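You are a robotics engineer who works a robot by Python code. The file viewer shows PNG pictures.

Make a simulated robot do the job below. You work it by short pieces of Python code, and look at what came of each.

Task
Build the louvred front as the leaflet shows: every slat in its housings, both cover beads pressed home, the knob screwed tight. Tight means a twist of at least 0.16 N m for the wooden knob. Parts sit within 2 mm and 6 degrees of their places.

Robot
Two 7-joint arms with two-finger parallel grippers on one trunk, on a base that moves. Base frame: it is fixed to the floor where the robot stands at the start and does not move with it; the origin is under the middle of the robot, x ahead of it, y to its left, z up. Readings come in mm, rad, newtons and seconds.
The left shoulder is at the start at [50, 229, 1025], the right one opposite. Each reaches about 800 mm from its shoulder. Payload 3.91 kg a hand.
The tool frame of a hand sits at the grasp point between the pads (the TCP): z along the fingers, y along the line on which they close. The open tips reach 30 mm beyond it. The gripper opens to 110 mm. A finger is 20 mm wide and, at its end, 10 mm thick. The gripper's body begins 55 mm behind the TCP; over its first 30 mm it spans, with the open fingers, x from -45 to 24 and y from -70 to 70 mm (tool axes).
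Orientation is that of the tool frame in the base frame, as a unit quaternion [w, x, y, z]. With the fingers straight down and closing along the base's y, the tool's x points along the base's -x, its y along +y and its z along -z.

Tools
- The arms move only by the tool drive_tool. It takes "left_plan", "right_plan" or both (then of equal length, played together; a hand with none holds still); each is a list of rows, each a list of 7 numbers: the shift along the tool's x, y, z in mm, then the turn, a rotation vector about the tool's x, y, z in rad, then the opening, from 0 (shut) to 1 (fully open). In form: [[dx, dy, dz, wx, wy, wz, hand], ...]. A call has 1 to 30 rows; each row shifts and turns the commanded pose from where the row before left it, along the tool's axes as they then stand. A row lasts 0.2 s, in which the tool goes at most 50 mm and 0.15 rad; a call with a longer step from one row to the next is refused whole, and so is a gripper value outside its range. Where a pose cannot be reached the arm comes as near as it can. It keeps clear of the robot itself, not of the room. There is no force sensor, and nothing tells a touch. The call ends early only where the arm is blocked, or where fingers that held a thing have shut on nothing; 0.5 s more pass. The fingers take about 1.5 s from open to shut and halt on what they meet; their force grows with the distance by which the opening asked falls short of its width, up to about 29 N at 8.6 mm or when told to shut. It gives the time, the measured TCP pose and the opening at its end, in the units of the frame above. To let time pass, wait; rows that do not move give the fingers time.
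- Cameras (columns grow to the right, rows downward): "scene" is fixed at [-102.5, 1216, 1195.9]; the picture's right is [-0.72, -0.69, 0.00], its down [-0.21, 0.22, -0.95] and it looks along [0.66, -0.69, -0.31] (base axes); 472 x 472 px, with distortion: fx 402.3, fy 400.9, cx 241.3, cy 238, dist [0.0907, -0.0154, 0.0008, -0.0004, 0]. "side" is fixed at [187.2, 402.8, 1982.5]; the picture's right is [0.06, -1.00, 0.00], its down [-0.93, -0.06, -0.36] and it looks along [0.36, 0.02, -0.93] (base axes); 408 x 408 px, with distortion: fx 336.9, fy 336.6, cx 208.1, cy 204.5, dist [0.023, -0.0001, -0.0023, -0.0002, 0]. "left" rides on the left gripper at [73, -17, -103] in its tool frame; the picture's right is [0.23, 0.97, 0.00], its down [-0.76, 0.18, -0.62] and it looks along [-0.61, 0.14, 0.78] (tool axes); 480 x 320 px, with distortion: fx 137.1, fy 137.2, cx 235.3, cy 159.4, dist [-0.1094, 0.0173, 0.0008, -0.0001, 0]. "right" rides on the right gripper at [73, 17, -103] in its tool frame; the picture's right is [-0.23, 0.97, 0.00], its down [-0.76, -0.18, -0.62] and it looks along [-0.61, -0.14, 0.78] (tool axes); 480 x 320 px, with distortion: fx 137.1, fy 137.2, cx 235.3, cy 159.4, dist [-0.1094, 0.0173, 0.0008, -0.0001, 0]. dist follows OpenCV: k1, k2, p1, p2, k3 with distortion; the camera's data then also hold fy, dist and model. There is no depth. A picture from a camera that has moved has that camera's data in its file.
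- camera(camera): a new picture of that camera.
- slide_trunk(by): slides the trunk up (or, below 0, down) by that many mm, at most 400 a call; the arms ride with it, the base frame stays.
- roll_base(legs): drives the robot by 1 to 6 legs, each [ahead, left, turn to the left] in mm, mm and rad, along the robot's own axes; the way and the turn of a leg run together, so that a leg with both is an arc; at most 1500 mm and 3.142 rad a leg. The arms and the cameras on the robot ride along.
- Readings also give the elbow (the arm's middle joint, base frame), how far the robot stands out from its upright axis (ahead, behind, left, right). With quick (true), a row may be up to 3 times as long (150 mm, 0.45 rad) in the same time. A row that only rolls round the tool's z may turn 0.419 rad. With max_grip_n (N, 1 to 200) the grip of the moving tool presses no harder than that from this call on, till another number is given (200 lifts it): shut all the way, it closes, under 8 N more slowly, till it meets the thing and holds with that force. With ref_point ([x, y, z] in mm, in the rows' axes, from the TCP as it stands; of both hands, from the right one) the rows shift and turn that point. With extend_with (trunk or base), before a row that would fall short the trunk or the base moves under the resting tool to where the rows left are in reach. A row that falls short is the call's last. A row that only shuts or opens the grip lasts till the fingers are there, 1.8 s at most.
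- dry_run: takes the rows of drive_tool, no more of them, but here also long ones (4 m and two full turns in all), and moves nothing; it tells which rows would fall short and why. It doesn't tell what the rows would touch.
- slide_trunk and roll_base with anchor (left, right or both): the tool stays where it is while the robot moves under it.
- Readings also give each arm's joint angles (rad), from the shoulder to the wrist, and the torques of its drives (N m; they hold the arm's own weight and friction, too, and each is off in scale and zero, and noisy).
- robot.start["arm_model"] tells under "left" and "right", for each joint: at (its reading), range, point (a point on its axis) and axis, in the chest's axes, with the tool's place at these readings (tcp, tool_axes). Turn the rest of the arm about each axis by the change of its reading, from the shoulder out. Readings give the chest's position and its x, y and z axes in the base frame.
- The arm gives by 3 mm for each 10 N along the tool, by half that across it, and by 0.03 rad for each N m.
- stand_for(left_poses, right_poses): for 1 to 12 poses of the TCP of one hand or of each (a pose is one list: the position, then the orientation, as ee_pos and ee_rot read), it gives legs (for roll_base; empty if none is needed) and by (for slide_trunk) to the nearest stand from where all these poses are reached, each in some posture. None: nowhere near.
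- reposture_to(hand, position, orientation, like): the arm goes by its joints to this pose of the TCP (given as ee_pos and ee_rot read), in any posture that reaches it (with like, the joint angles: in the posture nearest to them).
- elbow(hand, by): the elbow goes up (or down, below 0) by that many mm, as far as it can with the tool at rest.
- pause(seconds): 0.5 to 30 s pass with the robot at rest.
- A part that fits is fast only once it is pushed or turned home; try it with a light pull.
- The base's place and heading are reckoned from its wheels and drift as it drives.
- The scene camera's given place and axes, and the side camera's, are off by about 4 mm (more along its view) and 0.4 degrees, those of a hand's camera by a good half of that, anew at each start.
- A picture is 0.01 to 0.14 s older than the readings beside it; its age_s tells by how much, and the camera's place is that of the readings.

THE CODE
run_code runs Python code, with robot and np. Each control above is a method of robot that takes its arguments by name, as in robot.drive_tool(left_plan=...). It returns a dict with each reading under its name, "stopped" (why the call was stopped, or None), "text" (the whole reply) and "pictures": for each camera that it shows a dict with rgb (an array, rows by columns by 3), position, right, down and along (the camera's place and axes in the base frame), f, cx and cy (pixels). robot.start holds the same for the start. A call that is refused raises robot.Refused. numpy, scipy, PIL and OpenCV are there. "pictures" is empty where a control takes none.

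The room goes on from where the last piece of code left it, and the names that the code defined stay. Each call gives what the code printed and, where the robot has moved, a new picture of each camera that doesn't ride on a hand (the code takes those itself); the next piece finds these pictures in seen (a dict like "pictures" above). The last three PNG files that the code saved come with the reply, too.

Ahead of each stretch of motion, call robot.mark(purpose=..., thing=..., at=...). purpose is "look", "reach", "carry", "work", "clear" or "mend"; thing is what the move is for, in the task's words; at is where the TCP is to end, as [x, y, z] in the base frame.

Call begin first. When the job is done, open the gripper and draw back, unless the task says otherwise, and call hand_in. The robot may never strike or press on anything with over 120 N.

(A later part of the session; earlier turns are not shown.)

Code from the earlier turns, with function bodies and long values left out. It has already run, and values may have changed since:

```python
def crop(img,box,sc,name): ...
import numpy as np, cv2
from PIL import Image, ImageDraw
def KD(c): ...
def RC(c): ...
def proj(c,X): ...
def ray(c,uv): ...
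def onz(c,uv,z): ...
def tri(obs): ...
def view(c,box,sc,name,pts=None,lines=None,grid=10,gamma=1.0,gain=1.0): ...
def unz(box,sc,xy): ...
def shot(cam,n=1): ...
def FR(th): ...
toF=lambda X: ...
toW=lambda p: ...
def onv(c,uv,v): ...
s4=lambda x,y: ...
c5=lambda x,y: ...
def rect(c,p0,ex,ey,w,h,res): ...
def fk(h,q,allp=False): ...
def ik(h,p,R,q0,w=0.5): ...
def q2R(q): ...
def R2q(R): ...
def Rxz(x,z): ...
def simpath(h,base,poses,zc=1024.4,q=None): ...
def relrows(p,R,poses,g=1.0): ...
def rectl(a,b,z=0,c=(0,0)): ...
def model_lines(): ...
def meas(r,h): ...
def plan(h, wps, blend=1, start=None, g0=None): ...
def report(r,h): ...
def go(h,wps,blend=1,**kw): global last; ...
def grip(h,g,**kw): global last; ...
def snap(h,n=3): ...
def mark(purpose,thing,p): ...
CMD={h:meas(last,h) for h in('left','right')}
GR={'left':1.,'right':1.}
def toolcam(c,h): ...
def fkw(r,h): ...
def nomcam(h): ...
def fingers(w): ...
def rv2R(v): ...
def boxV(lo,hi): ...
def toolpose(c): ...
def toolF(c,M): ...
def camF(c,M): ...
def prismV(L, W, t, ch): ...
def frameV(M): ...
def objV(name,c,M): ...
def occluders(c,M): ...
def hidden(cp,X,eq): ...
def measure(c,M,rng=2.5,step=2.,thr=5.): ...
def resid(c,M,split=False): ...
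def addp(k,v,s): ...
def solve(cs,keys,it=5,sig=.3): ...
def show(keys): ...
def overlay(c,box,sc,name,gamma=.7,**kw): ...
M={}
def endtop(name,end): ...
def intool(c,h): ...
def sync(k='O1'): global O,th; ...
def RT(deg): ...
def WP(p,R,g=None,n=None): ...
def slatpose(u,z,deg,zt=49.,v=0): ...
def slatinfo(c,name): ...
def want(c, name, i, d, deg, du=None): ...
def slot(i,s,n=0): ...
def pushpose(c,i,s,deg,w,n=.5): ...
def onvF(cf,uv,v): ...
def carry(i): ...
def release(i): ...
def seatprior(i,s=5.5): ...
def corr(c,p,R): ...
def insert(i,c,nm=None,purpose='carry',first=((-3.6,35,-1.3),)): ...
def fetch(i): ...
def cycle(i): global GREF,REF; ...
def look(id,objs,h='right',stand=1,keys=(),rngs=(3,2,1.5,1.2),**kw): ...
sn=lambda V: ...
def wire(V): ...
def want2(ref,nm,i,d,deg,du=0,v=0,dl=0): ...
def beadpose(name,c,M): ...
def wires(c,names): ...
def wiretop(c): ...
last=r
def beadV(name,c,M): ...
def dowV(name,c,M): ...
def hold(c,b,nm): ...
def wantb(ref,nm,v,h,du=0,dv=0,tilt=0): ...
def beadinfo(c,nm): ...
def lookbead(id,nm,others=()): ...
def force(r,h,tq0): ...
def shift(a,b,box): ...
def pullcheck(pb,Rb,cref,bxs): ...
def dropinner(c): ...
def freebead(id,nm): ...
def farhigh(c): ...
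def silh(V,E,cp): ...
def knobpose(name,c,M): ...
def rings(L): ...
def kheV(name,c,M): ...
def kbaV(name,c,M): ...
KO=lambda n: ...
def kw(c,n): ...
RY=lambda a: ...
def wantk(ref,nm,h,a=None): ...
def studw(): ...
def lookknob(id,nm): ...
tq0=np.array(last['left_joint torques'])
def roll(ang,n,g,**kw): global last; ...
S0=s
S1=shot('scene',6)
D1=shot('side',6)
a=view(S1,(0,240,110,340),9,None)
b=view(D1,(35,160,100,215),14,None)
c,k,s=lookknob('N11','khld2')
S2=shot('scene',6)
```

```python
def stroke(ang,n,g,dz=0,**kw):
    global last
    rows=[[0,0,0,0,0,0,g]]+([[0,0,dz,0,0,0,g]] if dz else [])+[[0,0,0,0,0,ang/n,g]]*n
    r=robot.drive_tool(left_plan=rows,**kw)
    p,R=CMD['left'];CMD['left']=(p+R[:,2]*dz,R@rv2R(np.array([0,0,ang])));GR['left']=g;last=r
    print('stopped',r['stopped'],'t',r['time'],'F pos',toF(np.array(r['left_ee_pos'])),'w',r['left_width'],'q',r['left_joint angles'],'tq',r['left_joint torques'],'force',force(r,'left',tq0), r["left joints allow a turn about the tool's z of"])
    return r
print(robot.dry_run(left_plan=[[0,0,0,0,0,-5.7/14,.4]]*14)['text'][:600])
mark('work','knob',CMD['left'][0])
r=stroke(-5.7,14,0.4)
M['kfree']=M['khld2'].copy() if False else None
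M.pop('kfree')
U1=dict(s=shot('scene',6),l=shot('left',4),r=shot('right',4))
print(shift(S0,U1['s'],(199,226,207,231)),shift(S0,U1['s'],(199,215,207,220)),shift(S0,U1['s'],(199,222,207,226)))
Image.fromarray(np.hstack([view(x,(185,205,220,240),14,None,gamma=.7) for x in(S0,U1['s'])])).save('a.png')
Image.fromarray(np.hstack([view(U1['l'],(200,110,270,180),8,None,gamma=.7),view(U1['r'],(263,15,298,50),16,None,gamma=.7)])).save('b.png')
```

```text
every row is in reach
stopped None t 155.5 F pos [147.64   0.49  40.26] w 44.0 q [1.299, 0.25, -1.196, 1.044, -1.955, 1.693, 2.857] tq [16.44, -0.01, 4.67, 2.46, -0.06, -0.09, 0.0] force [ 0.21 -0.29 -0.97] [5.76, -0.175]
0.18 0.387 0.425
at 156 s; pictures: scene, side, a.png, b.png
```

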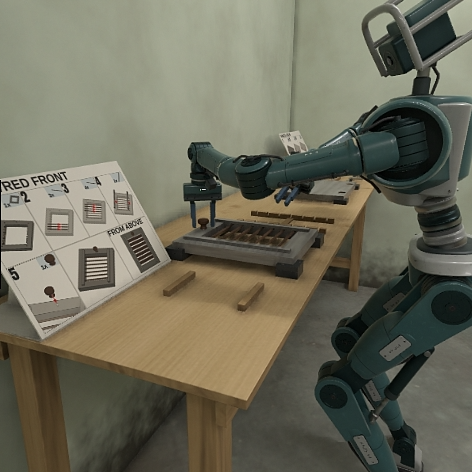

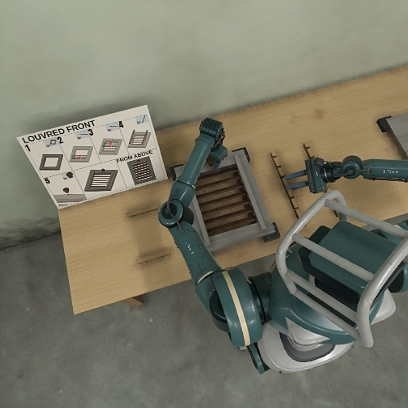

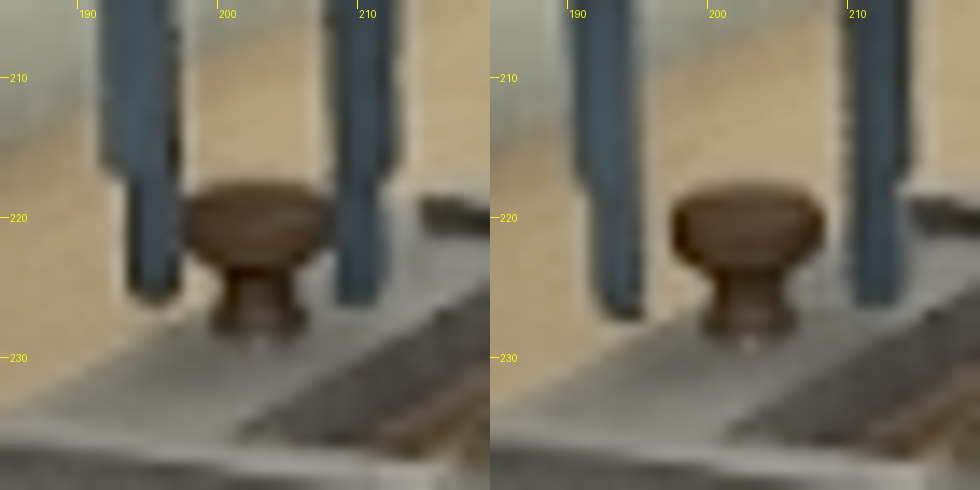

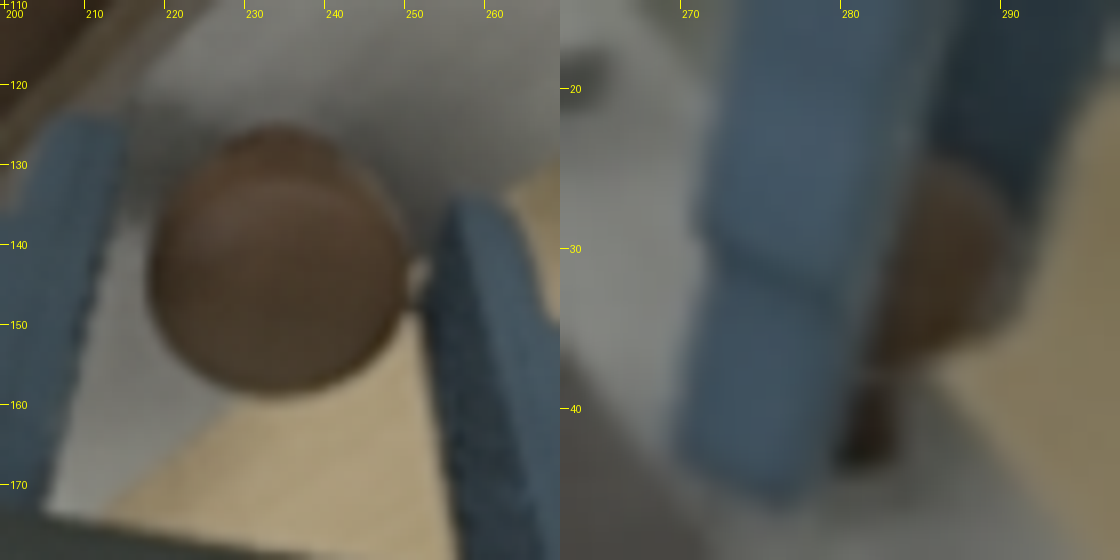

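```python
mark('work','knob',CMD['left'][0]-[0,0,1])
r=stroke(5.7,14,0,dz=1.0)
T2=dict(s=shot('scene',6),l=shot('left',4),r=shot('right',4))
print(shift(S2,T2['s'],(201,226,207,231)),shift(S2,T2['s'],(201,215,205,220)),shift(S2,T2['s'],(201,222,206,226)))
Image.fromarray(np.hstack([view(x,(185,205,220,240),14,None,gamma=.7) for x in(S2,T2['s'])])).save('a.png')
```

```text
stopped None t 159.8 F pos [146.33   1.29  38.66] w 32.3 q [1.452, 0.286, -1.511, 1.045, -1.681, 1.534, -2.812] tq [17.68, -0.42, 5.22, 0.56, -0.02, -0.01, -0.02] force [ 4.63 -0.86 -0.69] [0.175, -5.934]
0.057 0.693 0.688
at 160 s; pictures: scene, side, a.png
```

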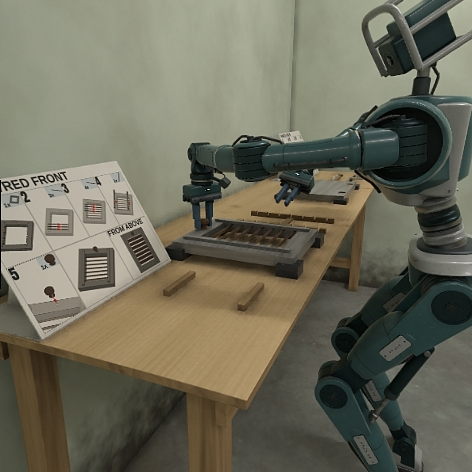

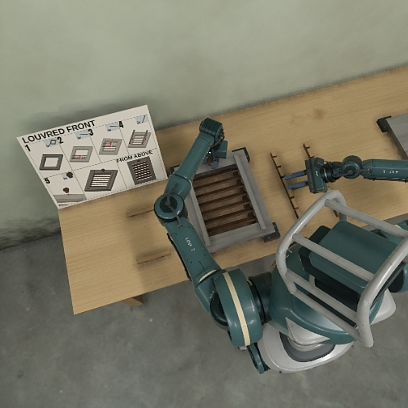

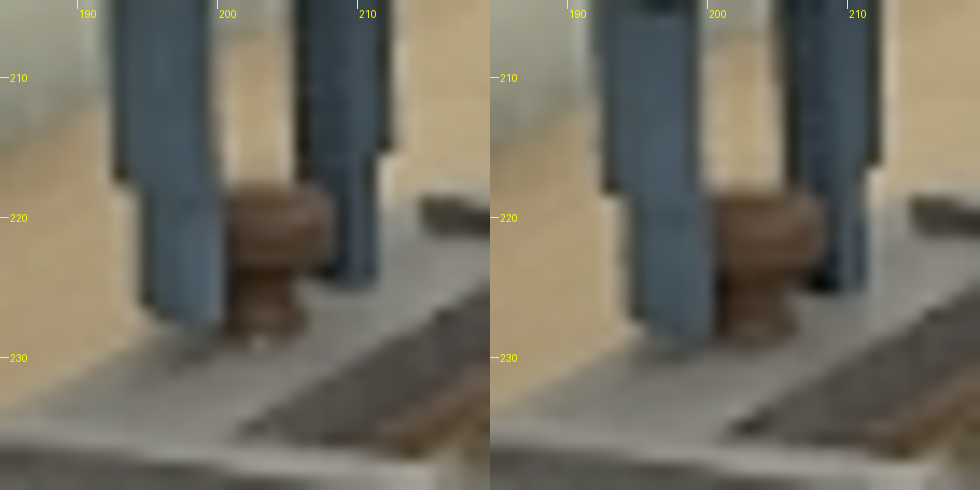

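```python
mark('work','knob',CMD['left'][0])
r=stroke(-5.7,14,0.4)
U2=dict(s=shot('scene',6),l=shot('left',4))
mark('work','knob',CMD['left'][0]-[0,0,1])
r=stroke(5.7,14,0,dz=1.0)
T3=dict(s=shot('scene',6),l=shot('left',4),r=shot('right',4))
print(shift(U1['s'],U2['s'],(199,215,207,221)),shift(U1['s'],U2['s'],(197,222,209,226)))
print(shift(T2['s'],T3['s'],(201,215,205,221)),shift(T2['s'],T3['s'],(201,222,206,227)))
Image.fromarray(np.vstack([np.hstack([view(x,(185,205,220,240),14,None,gamma=.7) for x in xs]) for xs in((S0,U1['s'],U2['s']),(S2,T2['s'],T3['s']))])).save('a.png')
```

```text
stopped None t 163.5 F pos [147.19   1.29  39.36] w 44.6 q [1.302, 0.257, -1.211, 1.045, -1.943, 1.681, 2.859] tq [16.65, -0.82, 4.9, 2.12, 0.09, -0.11, -0.08] force [ 1.17 -1.48 -1.11] [5.76, -0.175]
stopped None t 167.8 F pos [147.82   1.27  38.06] w 32.6 q [1.454, 0.284, -1.518, 1.044, -1.679, 1.531, -2.81] tq [18.01, -1.17, 5.57, 0.4, -0.16, -0.71, -0.11] force [ 7.97 -2.92 -1.59] [0.175, -5.934]
0.429 0.421
0.188 0.562
at 168 s; pictures: scene, side, a.png
```

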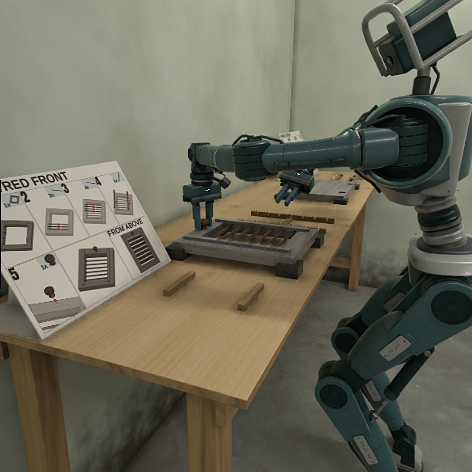

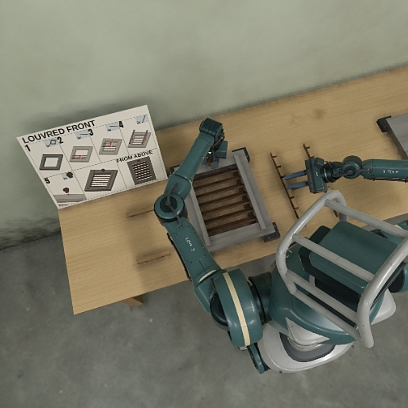

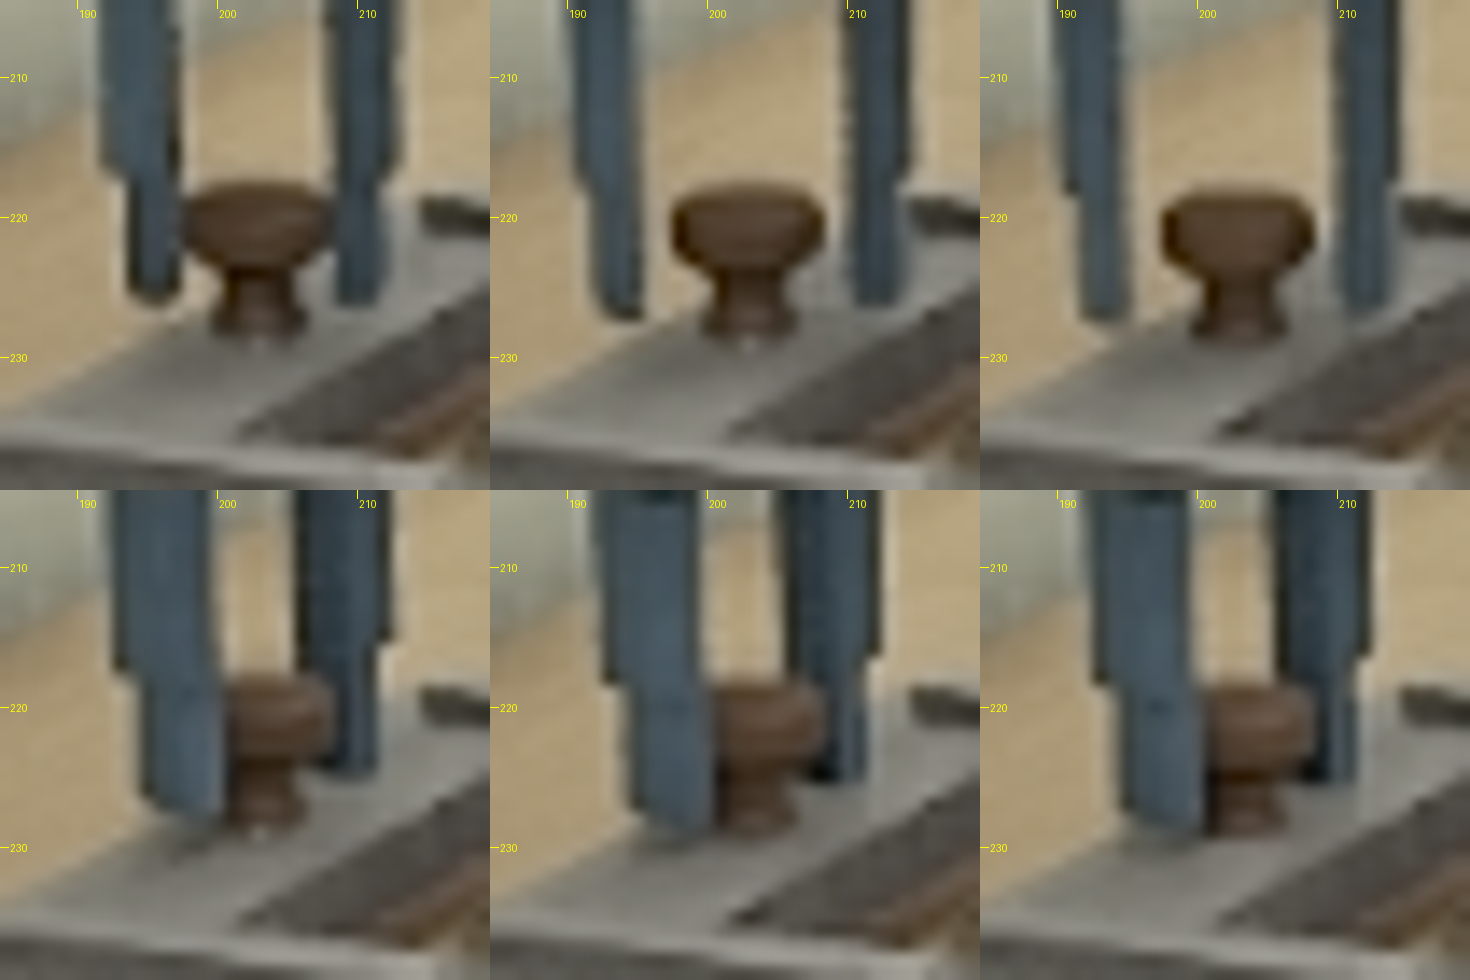

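```python
mark('work','knob',CMD['left'][0])
r=stroke(-5.7,14,0.4)
U3=dict(s=shot('scene',6),l=shot('left',4))
print(shift(U2['s'],U3['s'],(199,215,207,221)),shift(U2['s'],U3['s'],(197,222,209,226)))
mark('work','knob',CMD['left'][0]-[0,0,.5])
r=stroke(5.7*8/14,8,0,dz=0.5)
if abs(r['left_joint torques'][6]+.04)<.2 and not r['stopped']:
    r=roll(5.7*6/14,6,0)
T4=dict(s=shot('scene',6),l=shot('left',4),r=shot('right',4))
print(shift(T3['s'],T4['s'],(201,215,205,221)),shift(T3['s'],T4['s'],(201,222,206,227)))
Image.fromarray(np.vstack([np.hstack([view(x,(185,205,220,240),14,None,gamma=.7) for x in xs]) for xs in((U1['s'],U2['s'],U3['s']),(T2['s'],T3['s'],T4['s']))])).save('a.png')
```

```text
stopped None t 171.5 F pos [147.64   1.66  37.96] w 43.8 q [1.293, 0.255, -1.197, 1.051, -1.957, 1.686, 2.855] tq [17.02, -0.29, 4.79, 2.23, 0.0, 0.03, -0.07] force [ 0.44 -0.47 -0.19] [5.76, -0.175]
0.329 0.372
stopped None t 174.6 F pos [147.74   1.62  37.66] w 33.0 q [1.403, 0.279, -1.421, 1.04, -1.761, 1.58, -0.38] tq [16.73, 0.62, 4.31, 0.95, -0.42, -0.46, -0.09] force [ 5.01  0.21 -2.86] [2.618, -3.491]
stopped None t 176.3 F pos [147.55   1.69  37.26] w 33.0 q7 -2.808 tq [17.66, -1.27, 5.49, 0.71, 0.07, -0.47, -0.06] force [ 6.19 -2.76 -1.44] [0.175, -5.934]
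0.459 0.285
at 176 s; pictures: scene, side, a.png
```

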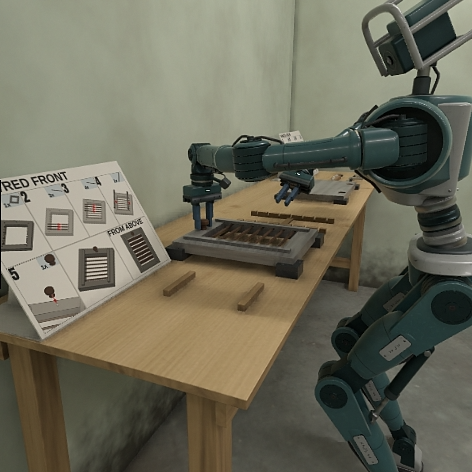

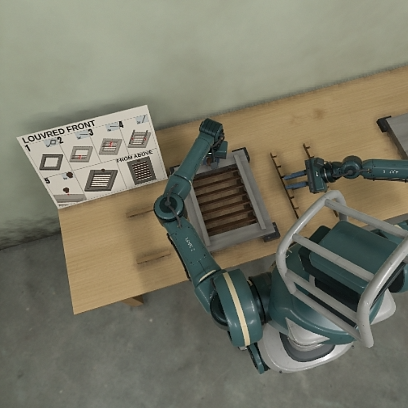

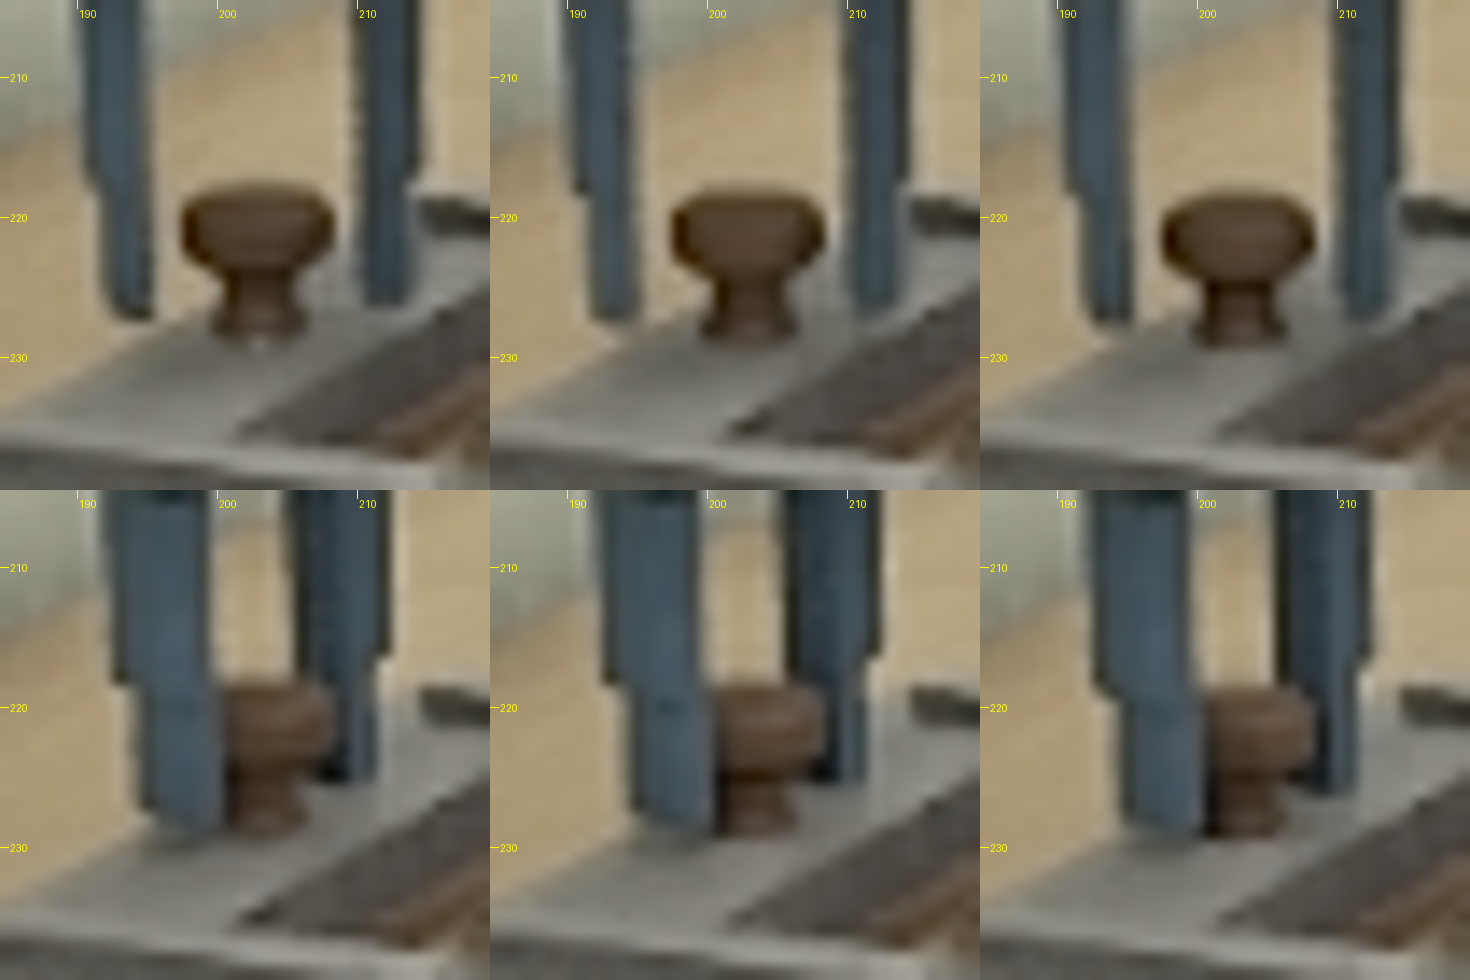

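```python
mark('work','knob',CMD['left'][0])
r=stroke(-5.7,14,0.4)
U4=dict(s=shot('scene',6),l=shot('left',4))
print(shift(U3['s'],U4['s'],(199,215,207,221)),shift(U3['s'],U4['s'],(197,222,209,227)))
mark('work','knob',CMD['left'][0])
r=stroke(5.7*5/14,5,0)
for n in (5,4):
    if abs(r['left_joint torques'][6]+.04)<.2 and not r['stopped']:
        r=roll(5.7*n/14,n,0)
T5=dict(s=shot('scene',6),l=shot('left',4),r=shot('right',4))
print(shift(T4['s'],T5['s'],(201,215,205,221)),shift(T4['s'],T5['s'],(201,222,206,227)))
Image.fromarray(np.vstack([np.hstack([view(x,(185,205,220,240),14,None,gamma=.7) for x in xs]) for xs in((U2['s'],U3['s'],U4['s']),(T3['s'],T4['s'],T5['s']))])).save('a.png')
```

```text
stopped None t 180.5 F pos [147.73   1.31  37.26] w 44.0 q [1.299, 0.255, -1.215, 1.047, -1.946, 1.677, 2.859] tq [16.53, 0.13, 4.7, 2.45, -0.07, 0.07, 0.01] force [-0.35  0.12 -0.54] [5.76, -0.175]
0.439 0.358
stopped None t 182.8 F pos [147.11   1.96  36.46] w 32.6 q [1.372, 0.274, -1.365, 1.044, -1.813, 1.607, 0.84] tq [18.7, 0.13, 5.52, 1.12, -0.27, -0.39, -0.08] force [ 4.96 -0.34  0.9 ] [3.84, -2.269]
stopped None t 184.5 F pos [146.41   0.62  37.36] w 32.6 q7 -1.175 tq [17.16, -0.31, 5.35, 0.94, -0.08, -0.09, -0.14] force [ 4.06 -0.9  -1.19] [1.745, -4.189]
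stopped None t 185.8 F pos [148.35   2.14  37.56] w 32.6 q7 -2.812 tq [17.32, -1.84, 5.36, 1.24, 0.27, -0.2, -0.09] force [ 4.11 -3.21 -1.23] [0.175, -5.934]
0.263 0.302
at 186 s; pictures: scene, side, a.png
```

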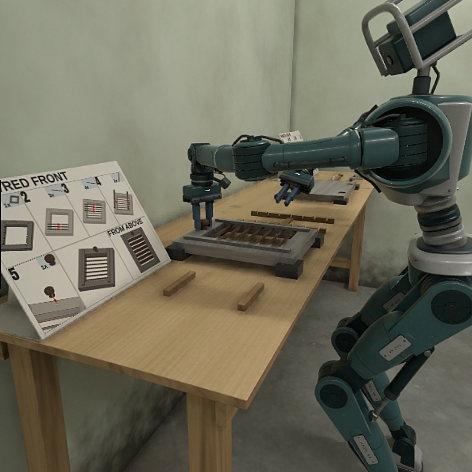

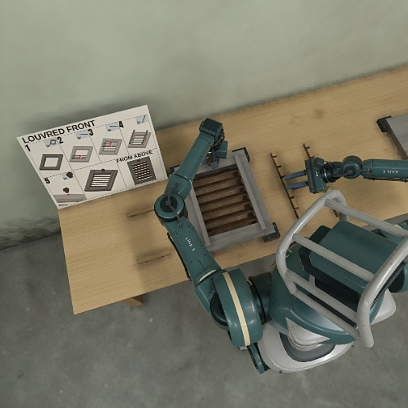

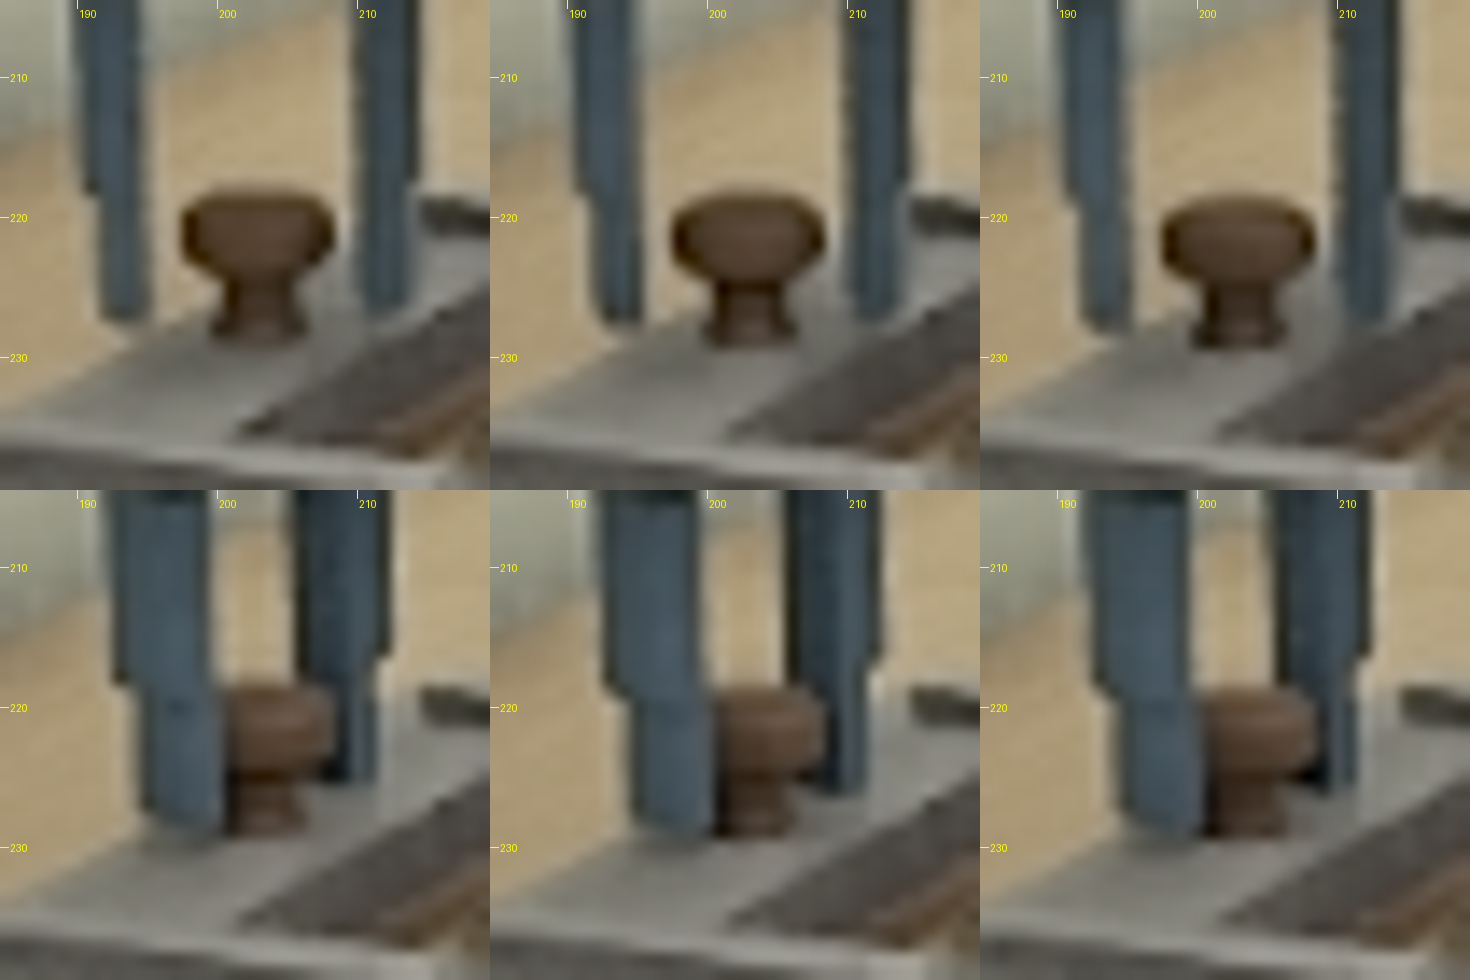

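```python
import cv2
from scipy import ndimage as ndi
def grain(c,sc=9):
    A=np.asarray(c['rgb'],float).mean(2)[120:166,211:257]
    L=np.log(A+1);H=ndi.gaussian_filter(L,.6)-ndi.gaussian_filter(L,2.0)
    return cv2.resize(np.clip(128+H*3500,0,255).astype(np.uint8),None,fx=sc,fy=sc,interpolation=cv2.INTER_CUBIC)
T5['l']=shot('left',12)
Image.fromarray(np.vstack([np.hstack([grain(x['l']) for x in xs]) for xs in((U1,U2,U3,U4),(T2,T3,T4,T5))])).save('a.png')
Image.fromarray(np.vstack([np.hstack([view(x['l'],(211,120,257,166),9,None,gain=2) for x in xs]) for xs in((U1,U2,U3,U4),(T2,T3,T4,T5))])).save('b.png')
rr=robot.camera(camera='left');print(rr['text'])
```

```text
taken
at 186 s; pictures: a.png, b.png
```

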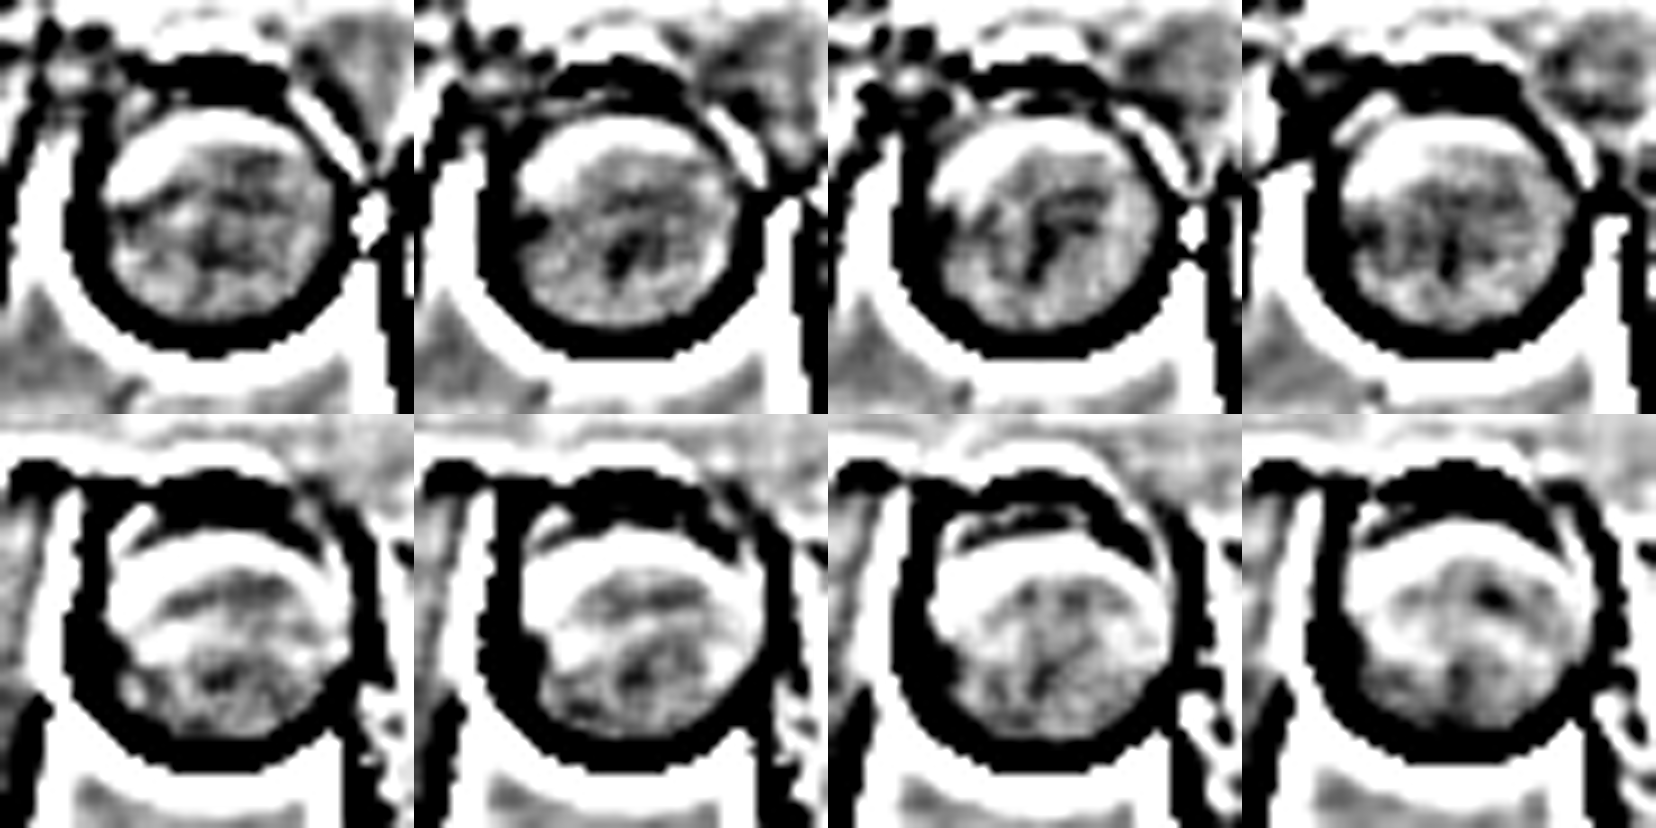

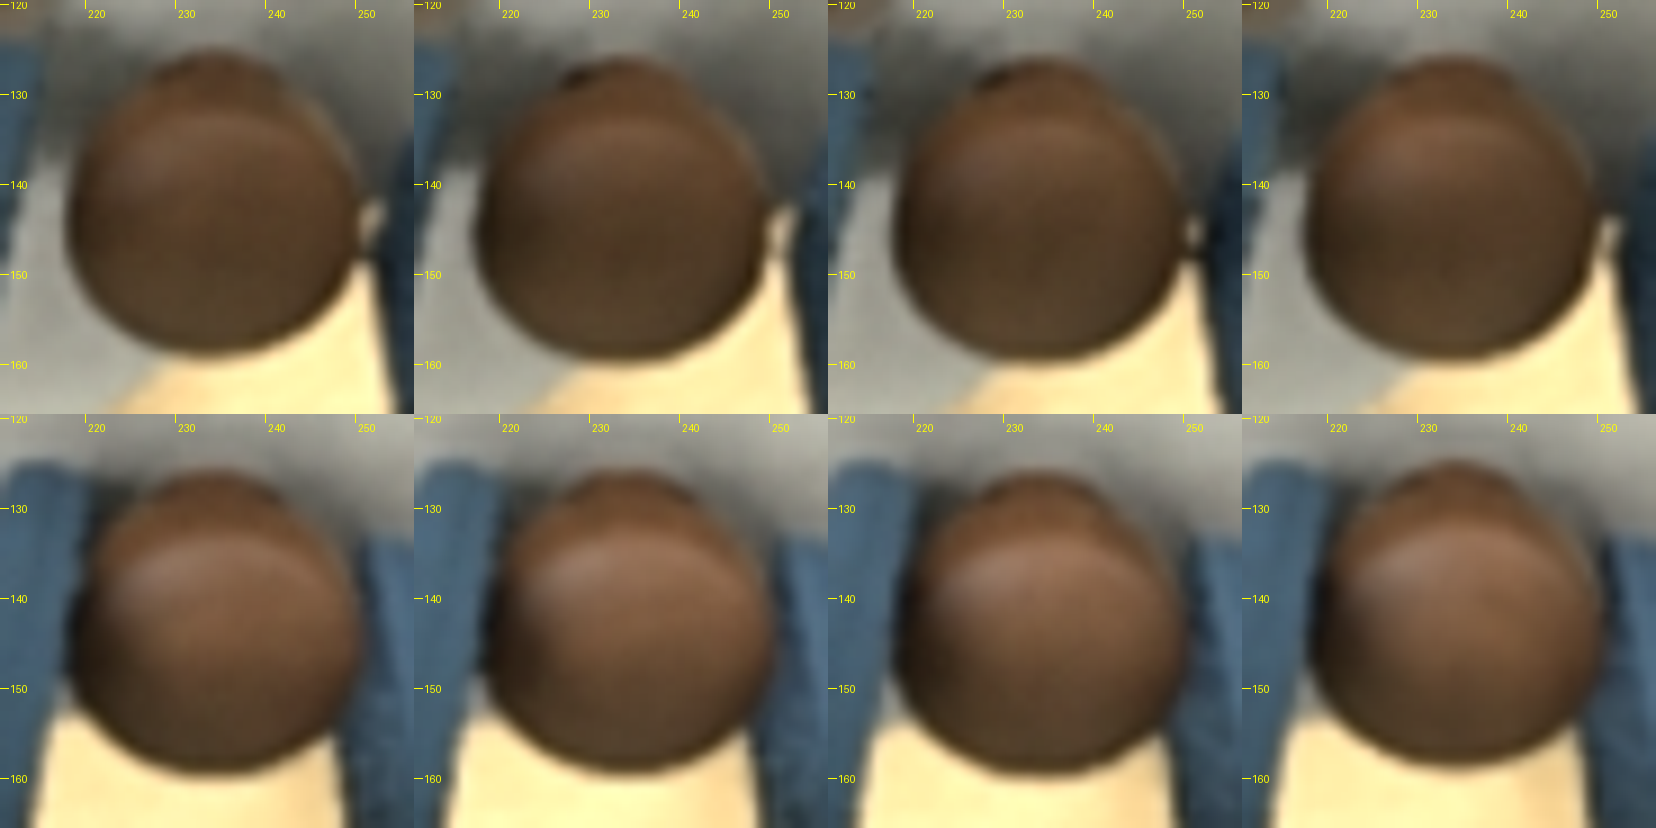

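```python
def tqavg(n=5):
    T=np.array([robot.pause(seconds=.5)['left_joint torques'] for _ in range(n)]);print('j7',T[:,6],'mean',T.mean(0));return T
T_=tqavg(4)
def Lg(c): return np.log(np.asarray(c['rgb'],float).mean(2)[115:171,206:262]+1)
yy,xx=np.mgrid[115:171,206:262]
mk=((xx-234)/13.5)**2+((yy-145)/11.5)**2<1
def align(A,B):
    # shift B onto A using the knob's lower outline and rim
    from scipy.optimize import least_squares
    m2=(((xx-234)/15)**2+((yy-145)/18)**2<1)&(yy>130)
    f=lambda d:(ndi.shift(B,d[:2],order=3,mode='nearest')+d[2]-A)[m2]
    d=least_squares(f,[0.01,0.01,0],diff_step=None,x_scale=1).x;return ndi.shift(B,d[:2],order=3,mode='nearest')+d[2],d
def resid(xs):
    Ls=[Lg(x['l']) for x in xs];Al=[align(Ls[1],L) for L in Ls];print([a[1].round(2) for a in Al]);Al=np.array([a[0] for a in Al]);Rr=Al-Al.mean(0)
    out=[]
    for x in Rr:
        X=np.stack([np.ones(mk.sum()),xx[mk],yy[mk]],1);co=np.linalg.lstsq(X,x[mk],rcond=None)[0]
        out.append(np.where(mk,ndi.gaussian_filter(x-co[0]-co[1]*xx-co[2]*yy,.5),0))
    return out
RU=resid((U1,U2,U3,U4));RT=resid((T2,T3,T4,T5))
sh=lambda H:cv2.resize(np.clip(128+H*2500,0,255).astype(np.uint8)[12:48,10:46],None,fx=11,fy=11,interpolation=cv2.INTER_CUBIC)
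Image.fromarray(np.vstack([np.hstack([sh(x) for x in R_]) for R_ in(RU,RT)])).save('a.png')
print(np.array([[np.corrcoef(a[mk],b[mk])[0,1] for b in RT] for a in RU]))
```

```text
j7 [-0.08 -0.07 -0.09 -0.04] mean [16.67 -1.4   5.4   1.5   0.54  0.15 -0.07]
[array([ 0.66, -0.41, -0.05]), array([-0., -0.,  0.]), array([-0.02, -0.23, -0.01]), array([ 0.08,  0.03, -0.03])]
[array([-0.21, -0.04,  0.04]), array([-0.,  0.,  0.]), array([-0.28,  0.07,  0.03]), array([ 0.65,  0.03, -0.01])]
[[ 0.64  0.03 -0.7   0.07]
 [-0.2   0.5  -0.08 -0.13]
 [-0.6  -0.11  0.59  0.04]
 [-0.18 -0.27  0.42 -0.02]]
at 188 s; pictures: scene, side, a.png
```

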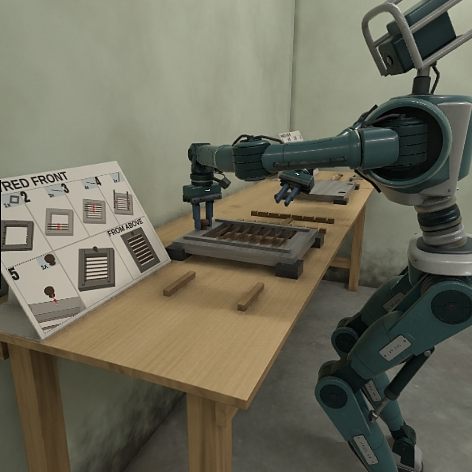

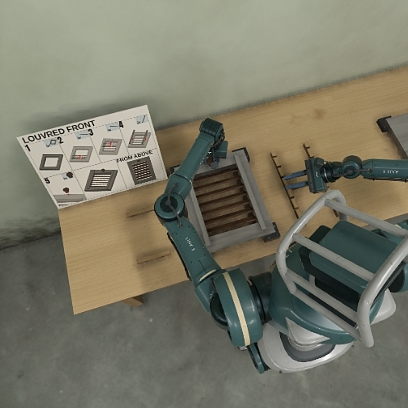

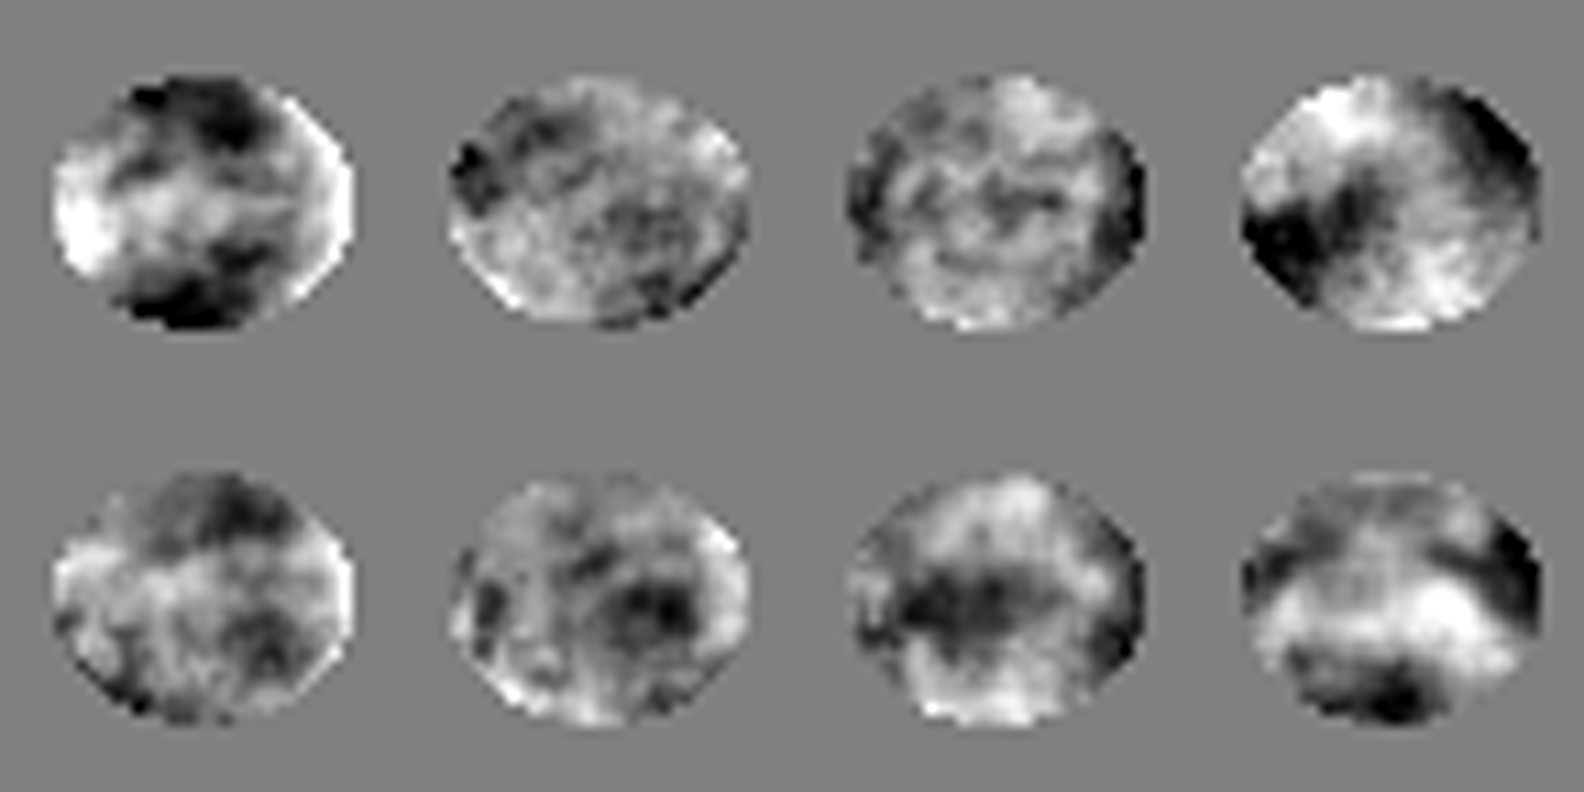

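```python
mark('work','knob',CMD['left'][0])
r=stroke(0.08,4,0,max_grip_n=26)
print(r['left_joint angles'][6])
T_=tqavg(3)
```

```text
stopped None t 189.3 F pos [147.88   2.31  37.56] w 32.1 q [1.452, 0.286, -1.522, 1.049, -1.681, 1.525, -2.88] tq [17.14, -0.3, 5.35, 1.11, 0.14, -0.11, -0.31] force [ 3.43 -0.91 -0.91] [0.0, -5.934]
-2.88
j7 [-0.28 -0.26 -0.25] mean [17.1  -0.34  5.29  0.96 -0.03 -0.02 -0.26]
at 191 s; pictures: scene, side
```

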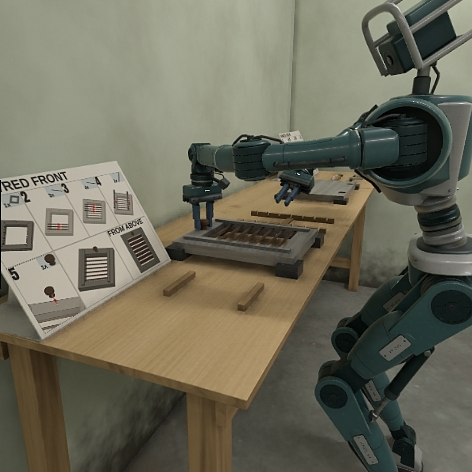

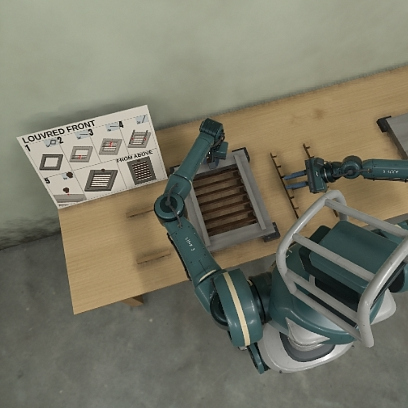

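```python
am=robot.start['arm_model']['left']
print({k:(v if k!='joints' else v[6]) for k,v in am.items()} if isinstance(am,dict) else am)
print(robot.dry_run(left_plan=[[0,0,0,0,0,.02,0]]*4)['text'][:500])
c,k,s=lookknob('N12','khld2')
T6=dict(s=shot('scene',6),l=shot('left',12))
RT=resid((T2,T3,T4,T5,T6));print(np.corrcoef(RT[3][mk],RT[4][mk])[0,1])
Image.fromarray(np.hstack([sh(x) for x in RT])).save('c.png')
```

```text
{'at': [-0.06039, 2.24729, 0.60737, 2.01533, -0.74264, 1.65789, -2.41955], 'range': [[-1.15192, 2.96706], [-0.40143, 2.56563], [-2.56563, 2.56563], [0.03491, 2.51327], [-2.86234, 2.86234], [-2.00713, 2.00713], [-3.00197, 3.00197]], 'point': [[50.0, 164.6, 0.0], [50.0, 229.0, 0.0], [53.5, 301.5, 58.1], [78.6, 463.6, 201.6], [158.4, 411.4, 224.7], [311.0, 277.2, 242.6], [311.0, 277.2, 187.6]], 'axis': [[0.0, -1.0, 0.0], [0.9982, 0.0, -0.0603], [-0.0378, -0.7797, -0.625], [0.531, 0.5142, -0.6735], [-0.748, 0.6579, -0.0875], [0.6605, 0.7509, 0.0001], [-0.0004, 0.0002, 1.0]], 'slides': [False, False, False, False, False, False, False], 'tcp': [311.1, 277.2, 52.6], 'tool_axes': [[-1.0, -0.0007, -0.0004], [-0.0007, 1.0, -0.0002], [0.0004, -0.0002, -1.0]]}
every row is in reach
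Traceback (most recent call last):
  File "code82", line 4, in <module>
    c,k,s=lookknob('N12','khld2')
          ~~~~~~~~^^^^^^^^^^^^^^^
  File "code65", line 20, in lookknob
    for rng in(3,2,1.5,1.2): measure(c,M,rng);dropinner(c);solve([c],[nm],3)
                                                           ~~~~~^^^^^^^^^^^^
TypeError: resid() takes 1 positional argument but 2 were given
at 191 s; pictures: scene, side
```

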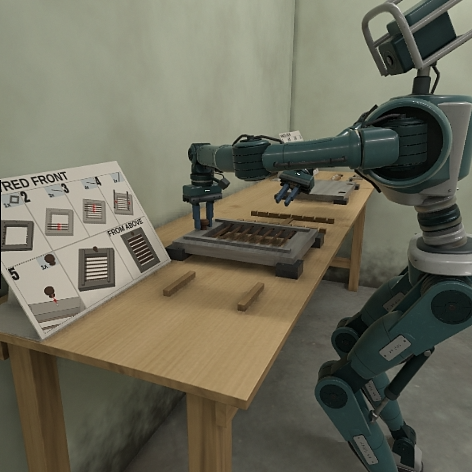

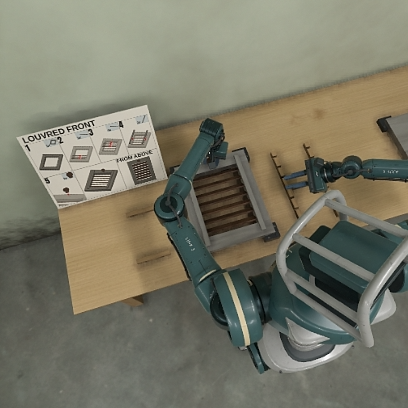

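```python
gres=resid
import dis
print(c['obs']['frame'][:3], c['obs'].keys())
def brief(f):
    return ' '.join((i.argrepr or i.opname) for i in dis.get_instructions(f) if i.opname not in('RESUME','PUSH_NULL','POP_TOP','CACHE'))
print(brief(overlay));print();print(brief(solve))
```

```text
[[  0.     1.     0.66 382.22   9.28  -0.45  -0.19]
 [  0.     1.     0.67 379.4   16.09  -0.45  -0.18]
 [  0.     1.     0.68 376.97  22.35  -0.45  -0.17]] dict_keys(['frame', 'beadR', 'beadL', 'seat3', 'seat4', 'seat5', 'seat6', 'kheakhld2', 'kbaskhld2'])
camF + NULL c M CALL cf view + NULL cf, box sc None BUILD_TUPLE 'gamma' gamma BUILD_MAP kw DICT_MERGE CALL_FUNCTION_EX im ImageDraw Draw + NULL|self im CALL d c 'obs' BINARY_SUBSCR items + NULL|self CALL GET_ITER EXTENDED_ARG to L4 UNPACK_SEQUENCE nm, o objV + NULL nm, c M CALL V, V o None None BUILD_SLICE 0 BUILD_TUPLE BINARY_SUBSCR astype + NULL|self int CALL BINARY_SUBSCR o None None BUILD_SLICE 2 3 BUILD_SLICE BUILD_TUPLE BINARY_SUBSCR V, o None None BUILD_SLICE 1 BUILD_TUPLE BINARY_SUBSCR astype + NULL|self int CALL BINARY_SUBSCR V, o None None BUILD_SLICE 0 BUILD_TUPLE BINARY_SUBSCR astype + NULL|self int CALL BINARY_SUBSCR - * + X proj + NULL cf, X CALL q zip + NULL q, o None None BUILD_SLICE 3 5 BUILD_SLICE BUILD_TUPLE BINARY_SUBSCR CALL GET_ITER to L3 UNPACK_SEQUENCE a, b a 0.5 + box None 2 BINARY_SLICE - sc * a, b 0.5 + box None 2 BINARY_SLICE - sc * b, d line + NULL|self tuple + NULL a CALL tuple + NULL b CALL BUILD_LIST (255, 0, 0) ('fill',) CALL_KW d ellipse + NULL|self a 0 BINARY_SUBSCR 1 - a 1 BINARY_SUBSCR 1 - a 0 BINARY_SUBSCR 1 + a 1 BINARY_SUBSCR 1 + BUILD_LIST (0, 255, 255) ('fill',) CALL_KW to L2 END_FOR EXTENDED_ARG to L1 END_FOR im save + NULL|self name CALL None

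list + NULL dict fromkeys + NULL|self list + NULL keys CALL cs GET_ITER c SWAP BUILD_LIST SWAP GET_ITER to L3 c 'd' c 'id' BINARY_SUBSCR + M CONTAINS_OP to L2 to L1 'd' c 'id' BINARY_SUBSCR + LIST_APPEND to L1 END_FOR SWAP c + CALL CALL keys, keys GET_ITER k i SWAP BUILD_LIST SWAP GET_ITER to L7 k range + NULL len + NULL M k BINARY_SUBSCR CALL CALL GET_ITER GET_ITER to L6 i, k i BUILD_TUPLE LIST_APPEND to L5 END_FOR to L4 END_FOR idx k i np array + NULL|self idx GET_ITER k i SWAP BUILD_LIST SWAP GET_ITER to L9 UNPACK_SEQUENCE k, i PR k BINARY_SUBSCR 1 BINARY_SUBSCR i BINARY_SUBSCR LIST_APPEND to L8 END_FOR SWAP i k CALL sg np array + NULL|self idx GET_ITER k i SWAP BUILD_LIST SWAP GET_ITER to L11 UNPACK_SEQUENCE k, i PR k BINARY_SUBSCR 0 BINARY_SUBSCR i BINARY_SUBSCR LIST_APPEND to L10 END_FOR SWAP i k CALL x0 LOAD_BUILD_CLASS <code object Tr at 0x7f1549cecb70, file "<string>", line 143> MAKE_FUNCTION 'Tr' dict CALL Tr range + NULL it CALL GET_ITER EXTENDED_ARG to L24 _ np array + NULL|self idx GET_ITER k i SWAP BUILD_LIST SWAP GET_ITER to L14 UNPACK_SEQUENCE k, i M k BINARY_SUBSCR i BINARY_SUBSCR LIST_APPEND to L13 END_FOR SWAP i k CALL x np eye + NULL|self len + NULL x CALL CALL Hh, x x0 - UNARY_NEGATIVE sg / b cs GET_ITER EXTENDED_ARG to L21 c Tr M CALL T set + NULL CALL T used resid + NULL c, T CALL sig / r enumerate + NULL idx CALL GET_ITER n k i SWAP BUILD_LIST SWAP GET_ITER to L18 UNPACK_SEQUENCE n UNPACK_SEQUENCE k, i k, T used CONTAINS_OP to L17 to L16 n LIST_APPEND to L16 END_FOR cols k n i np zeros + NULL|self len + NULL r CALL len + NULL cols CALL BUILD_TUPLE CALL J enumerate + NULL cols CALL GET_ITER to L20 UNPACK_SEQUENCE m n idx n BINARY_SUBSCR UNPACK_SEQUENCE k, i sg n BINARY_SUBSCR 0.001 * e M k BINARY_SUBSCR i COPY COPY BINARY_SUBSCR e += SWAP SWAP STORE_SUBSCR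 resid + NULL c M CALL sig / r - 0.001 / J None None BUILD_SLICE m BUILD_TUPLE STORE_SUBSCR M k BINARY_SUBSCR i COPY COPY BINARY_SUBSCR e -= SWAP SWAP STORE_SUBSCR to L19 END_FOR 1 1 r r * 1.5 / + / w Hh np ix_ + NULL|self cols cols CALL COPY COPY BINARY_SUBSCR J T J w None None BUILD_SLICE None BUILD_TUPLE BINARY_SUBSCR * @ += SWAP SWAP STORE_SUBSCR b cols COPY COPY BINARY_SUBSCR J T r w * @ -= SWAP SWAP STORE_SUBSCR EXTENDED_ARG to L15 END_FOR np linalg solve + NULL|self Hh, b CALL sg * dx enumerate + NULL idx CALL GET_ITER to L23 UNPACK_SEQUENCE n UNPACK_SEQUENCE k, i M k BINARY_SUBSCR i COPY COPY BINARY_SUBSCR dx n BINARY_SUBSCR += SWAP SWAP STORE_SUBSCR to L22 END_FOR EXTENDED_ARG to L12 END_FOR np sqrt + NULL|self np diag + NULL|self np linalg inv + NULL|self Hh CALL CALL CALL sg * sd SD update + NULL|self keys GET_ITER k n kk i SWAP BUILD_MAP SWAP GET_ITER to L29 k, k np array + NULL|self enumerate + NULL idx CALL GET_ITER n kk i SWAP BUILD_LIST SWAP GET_ITER to L28 UNPACK_SEQUENCE n UNPACK_SEQUENCE kk i kk k bool(==) to L27 to L26 sd n BINARY_SUBSCR LIST_APPEND to L26 END_FOR SWAP i kk n CALL MAP_ADD to L25 END_FOR SWAP i kk n k CALL None SWAP SWAP c RERAISE SWAP SWAP i k RERAISE SWAP SWAP i k RERAISE SWAP SWAP i k RERAISE SWAP SWAP i k RERAISE SWAP SWAP i k n RERAISE SWAP SWAP i kk n RERAISE SWAP SWAP i kk n k RERAISE
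at 191 s; pictures: none, as the robot has not moved
```

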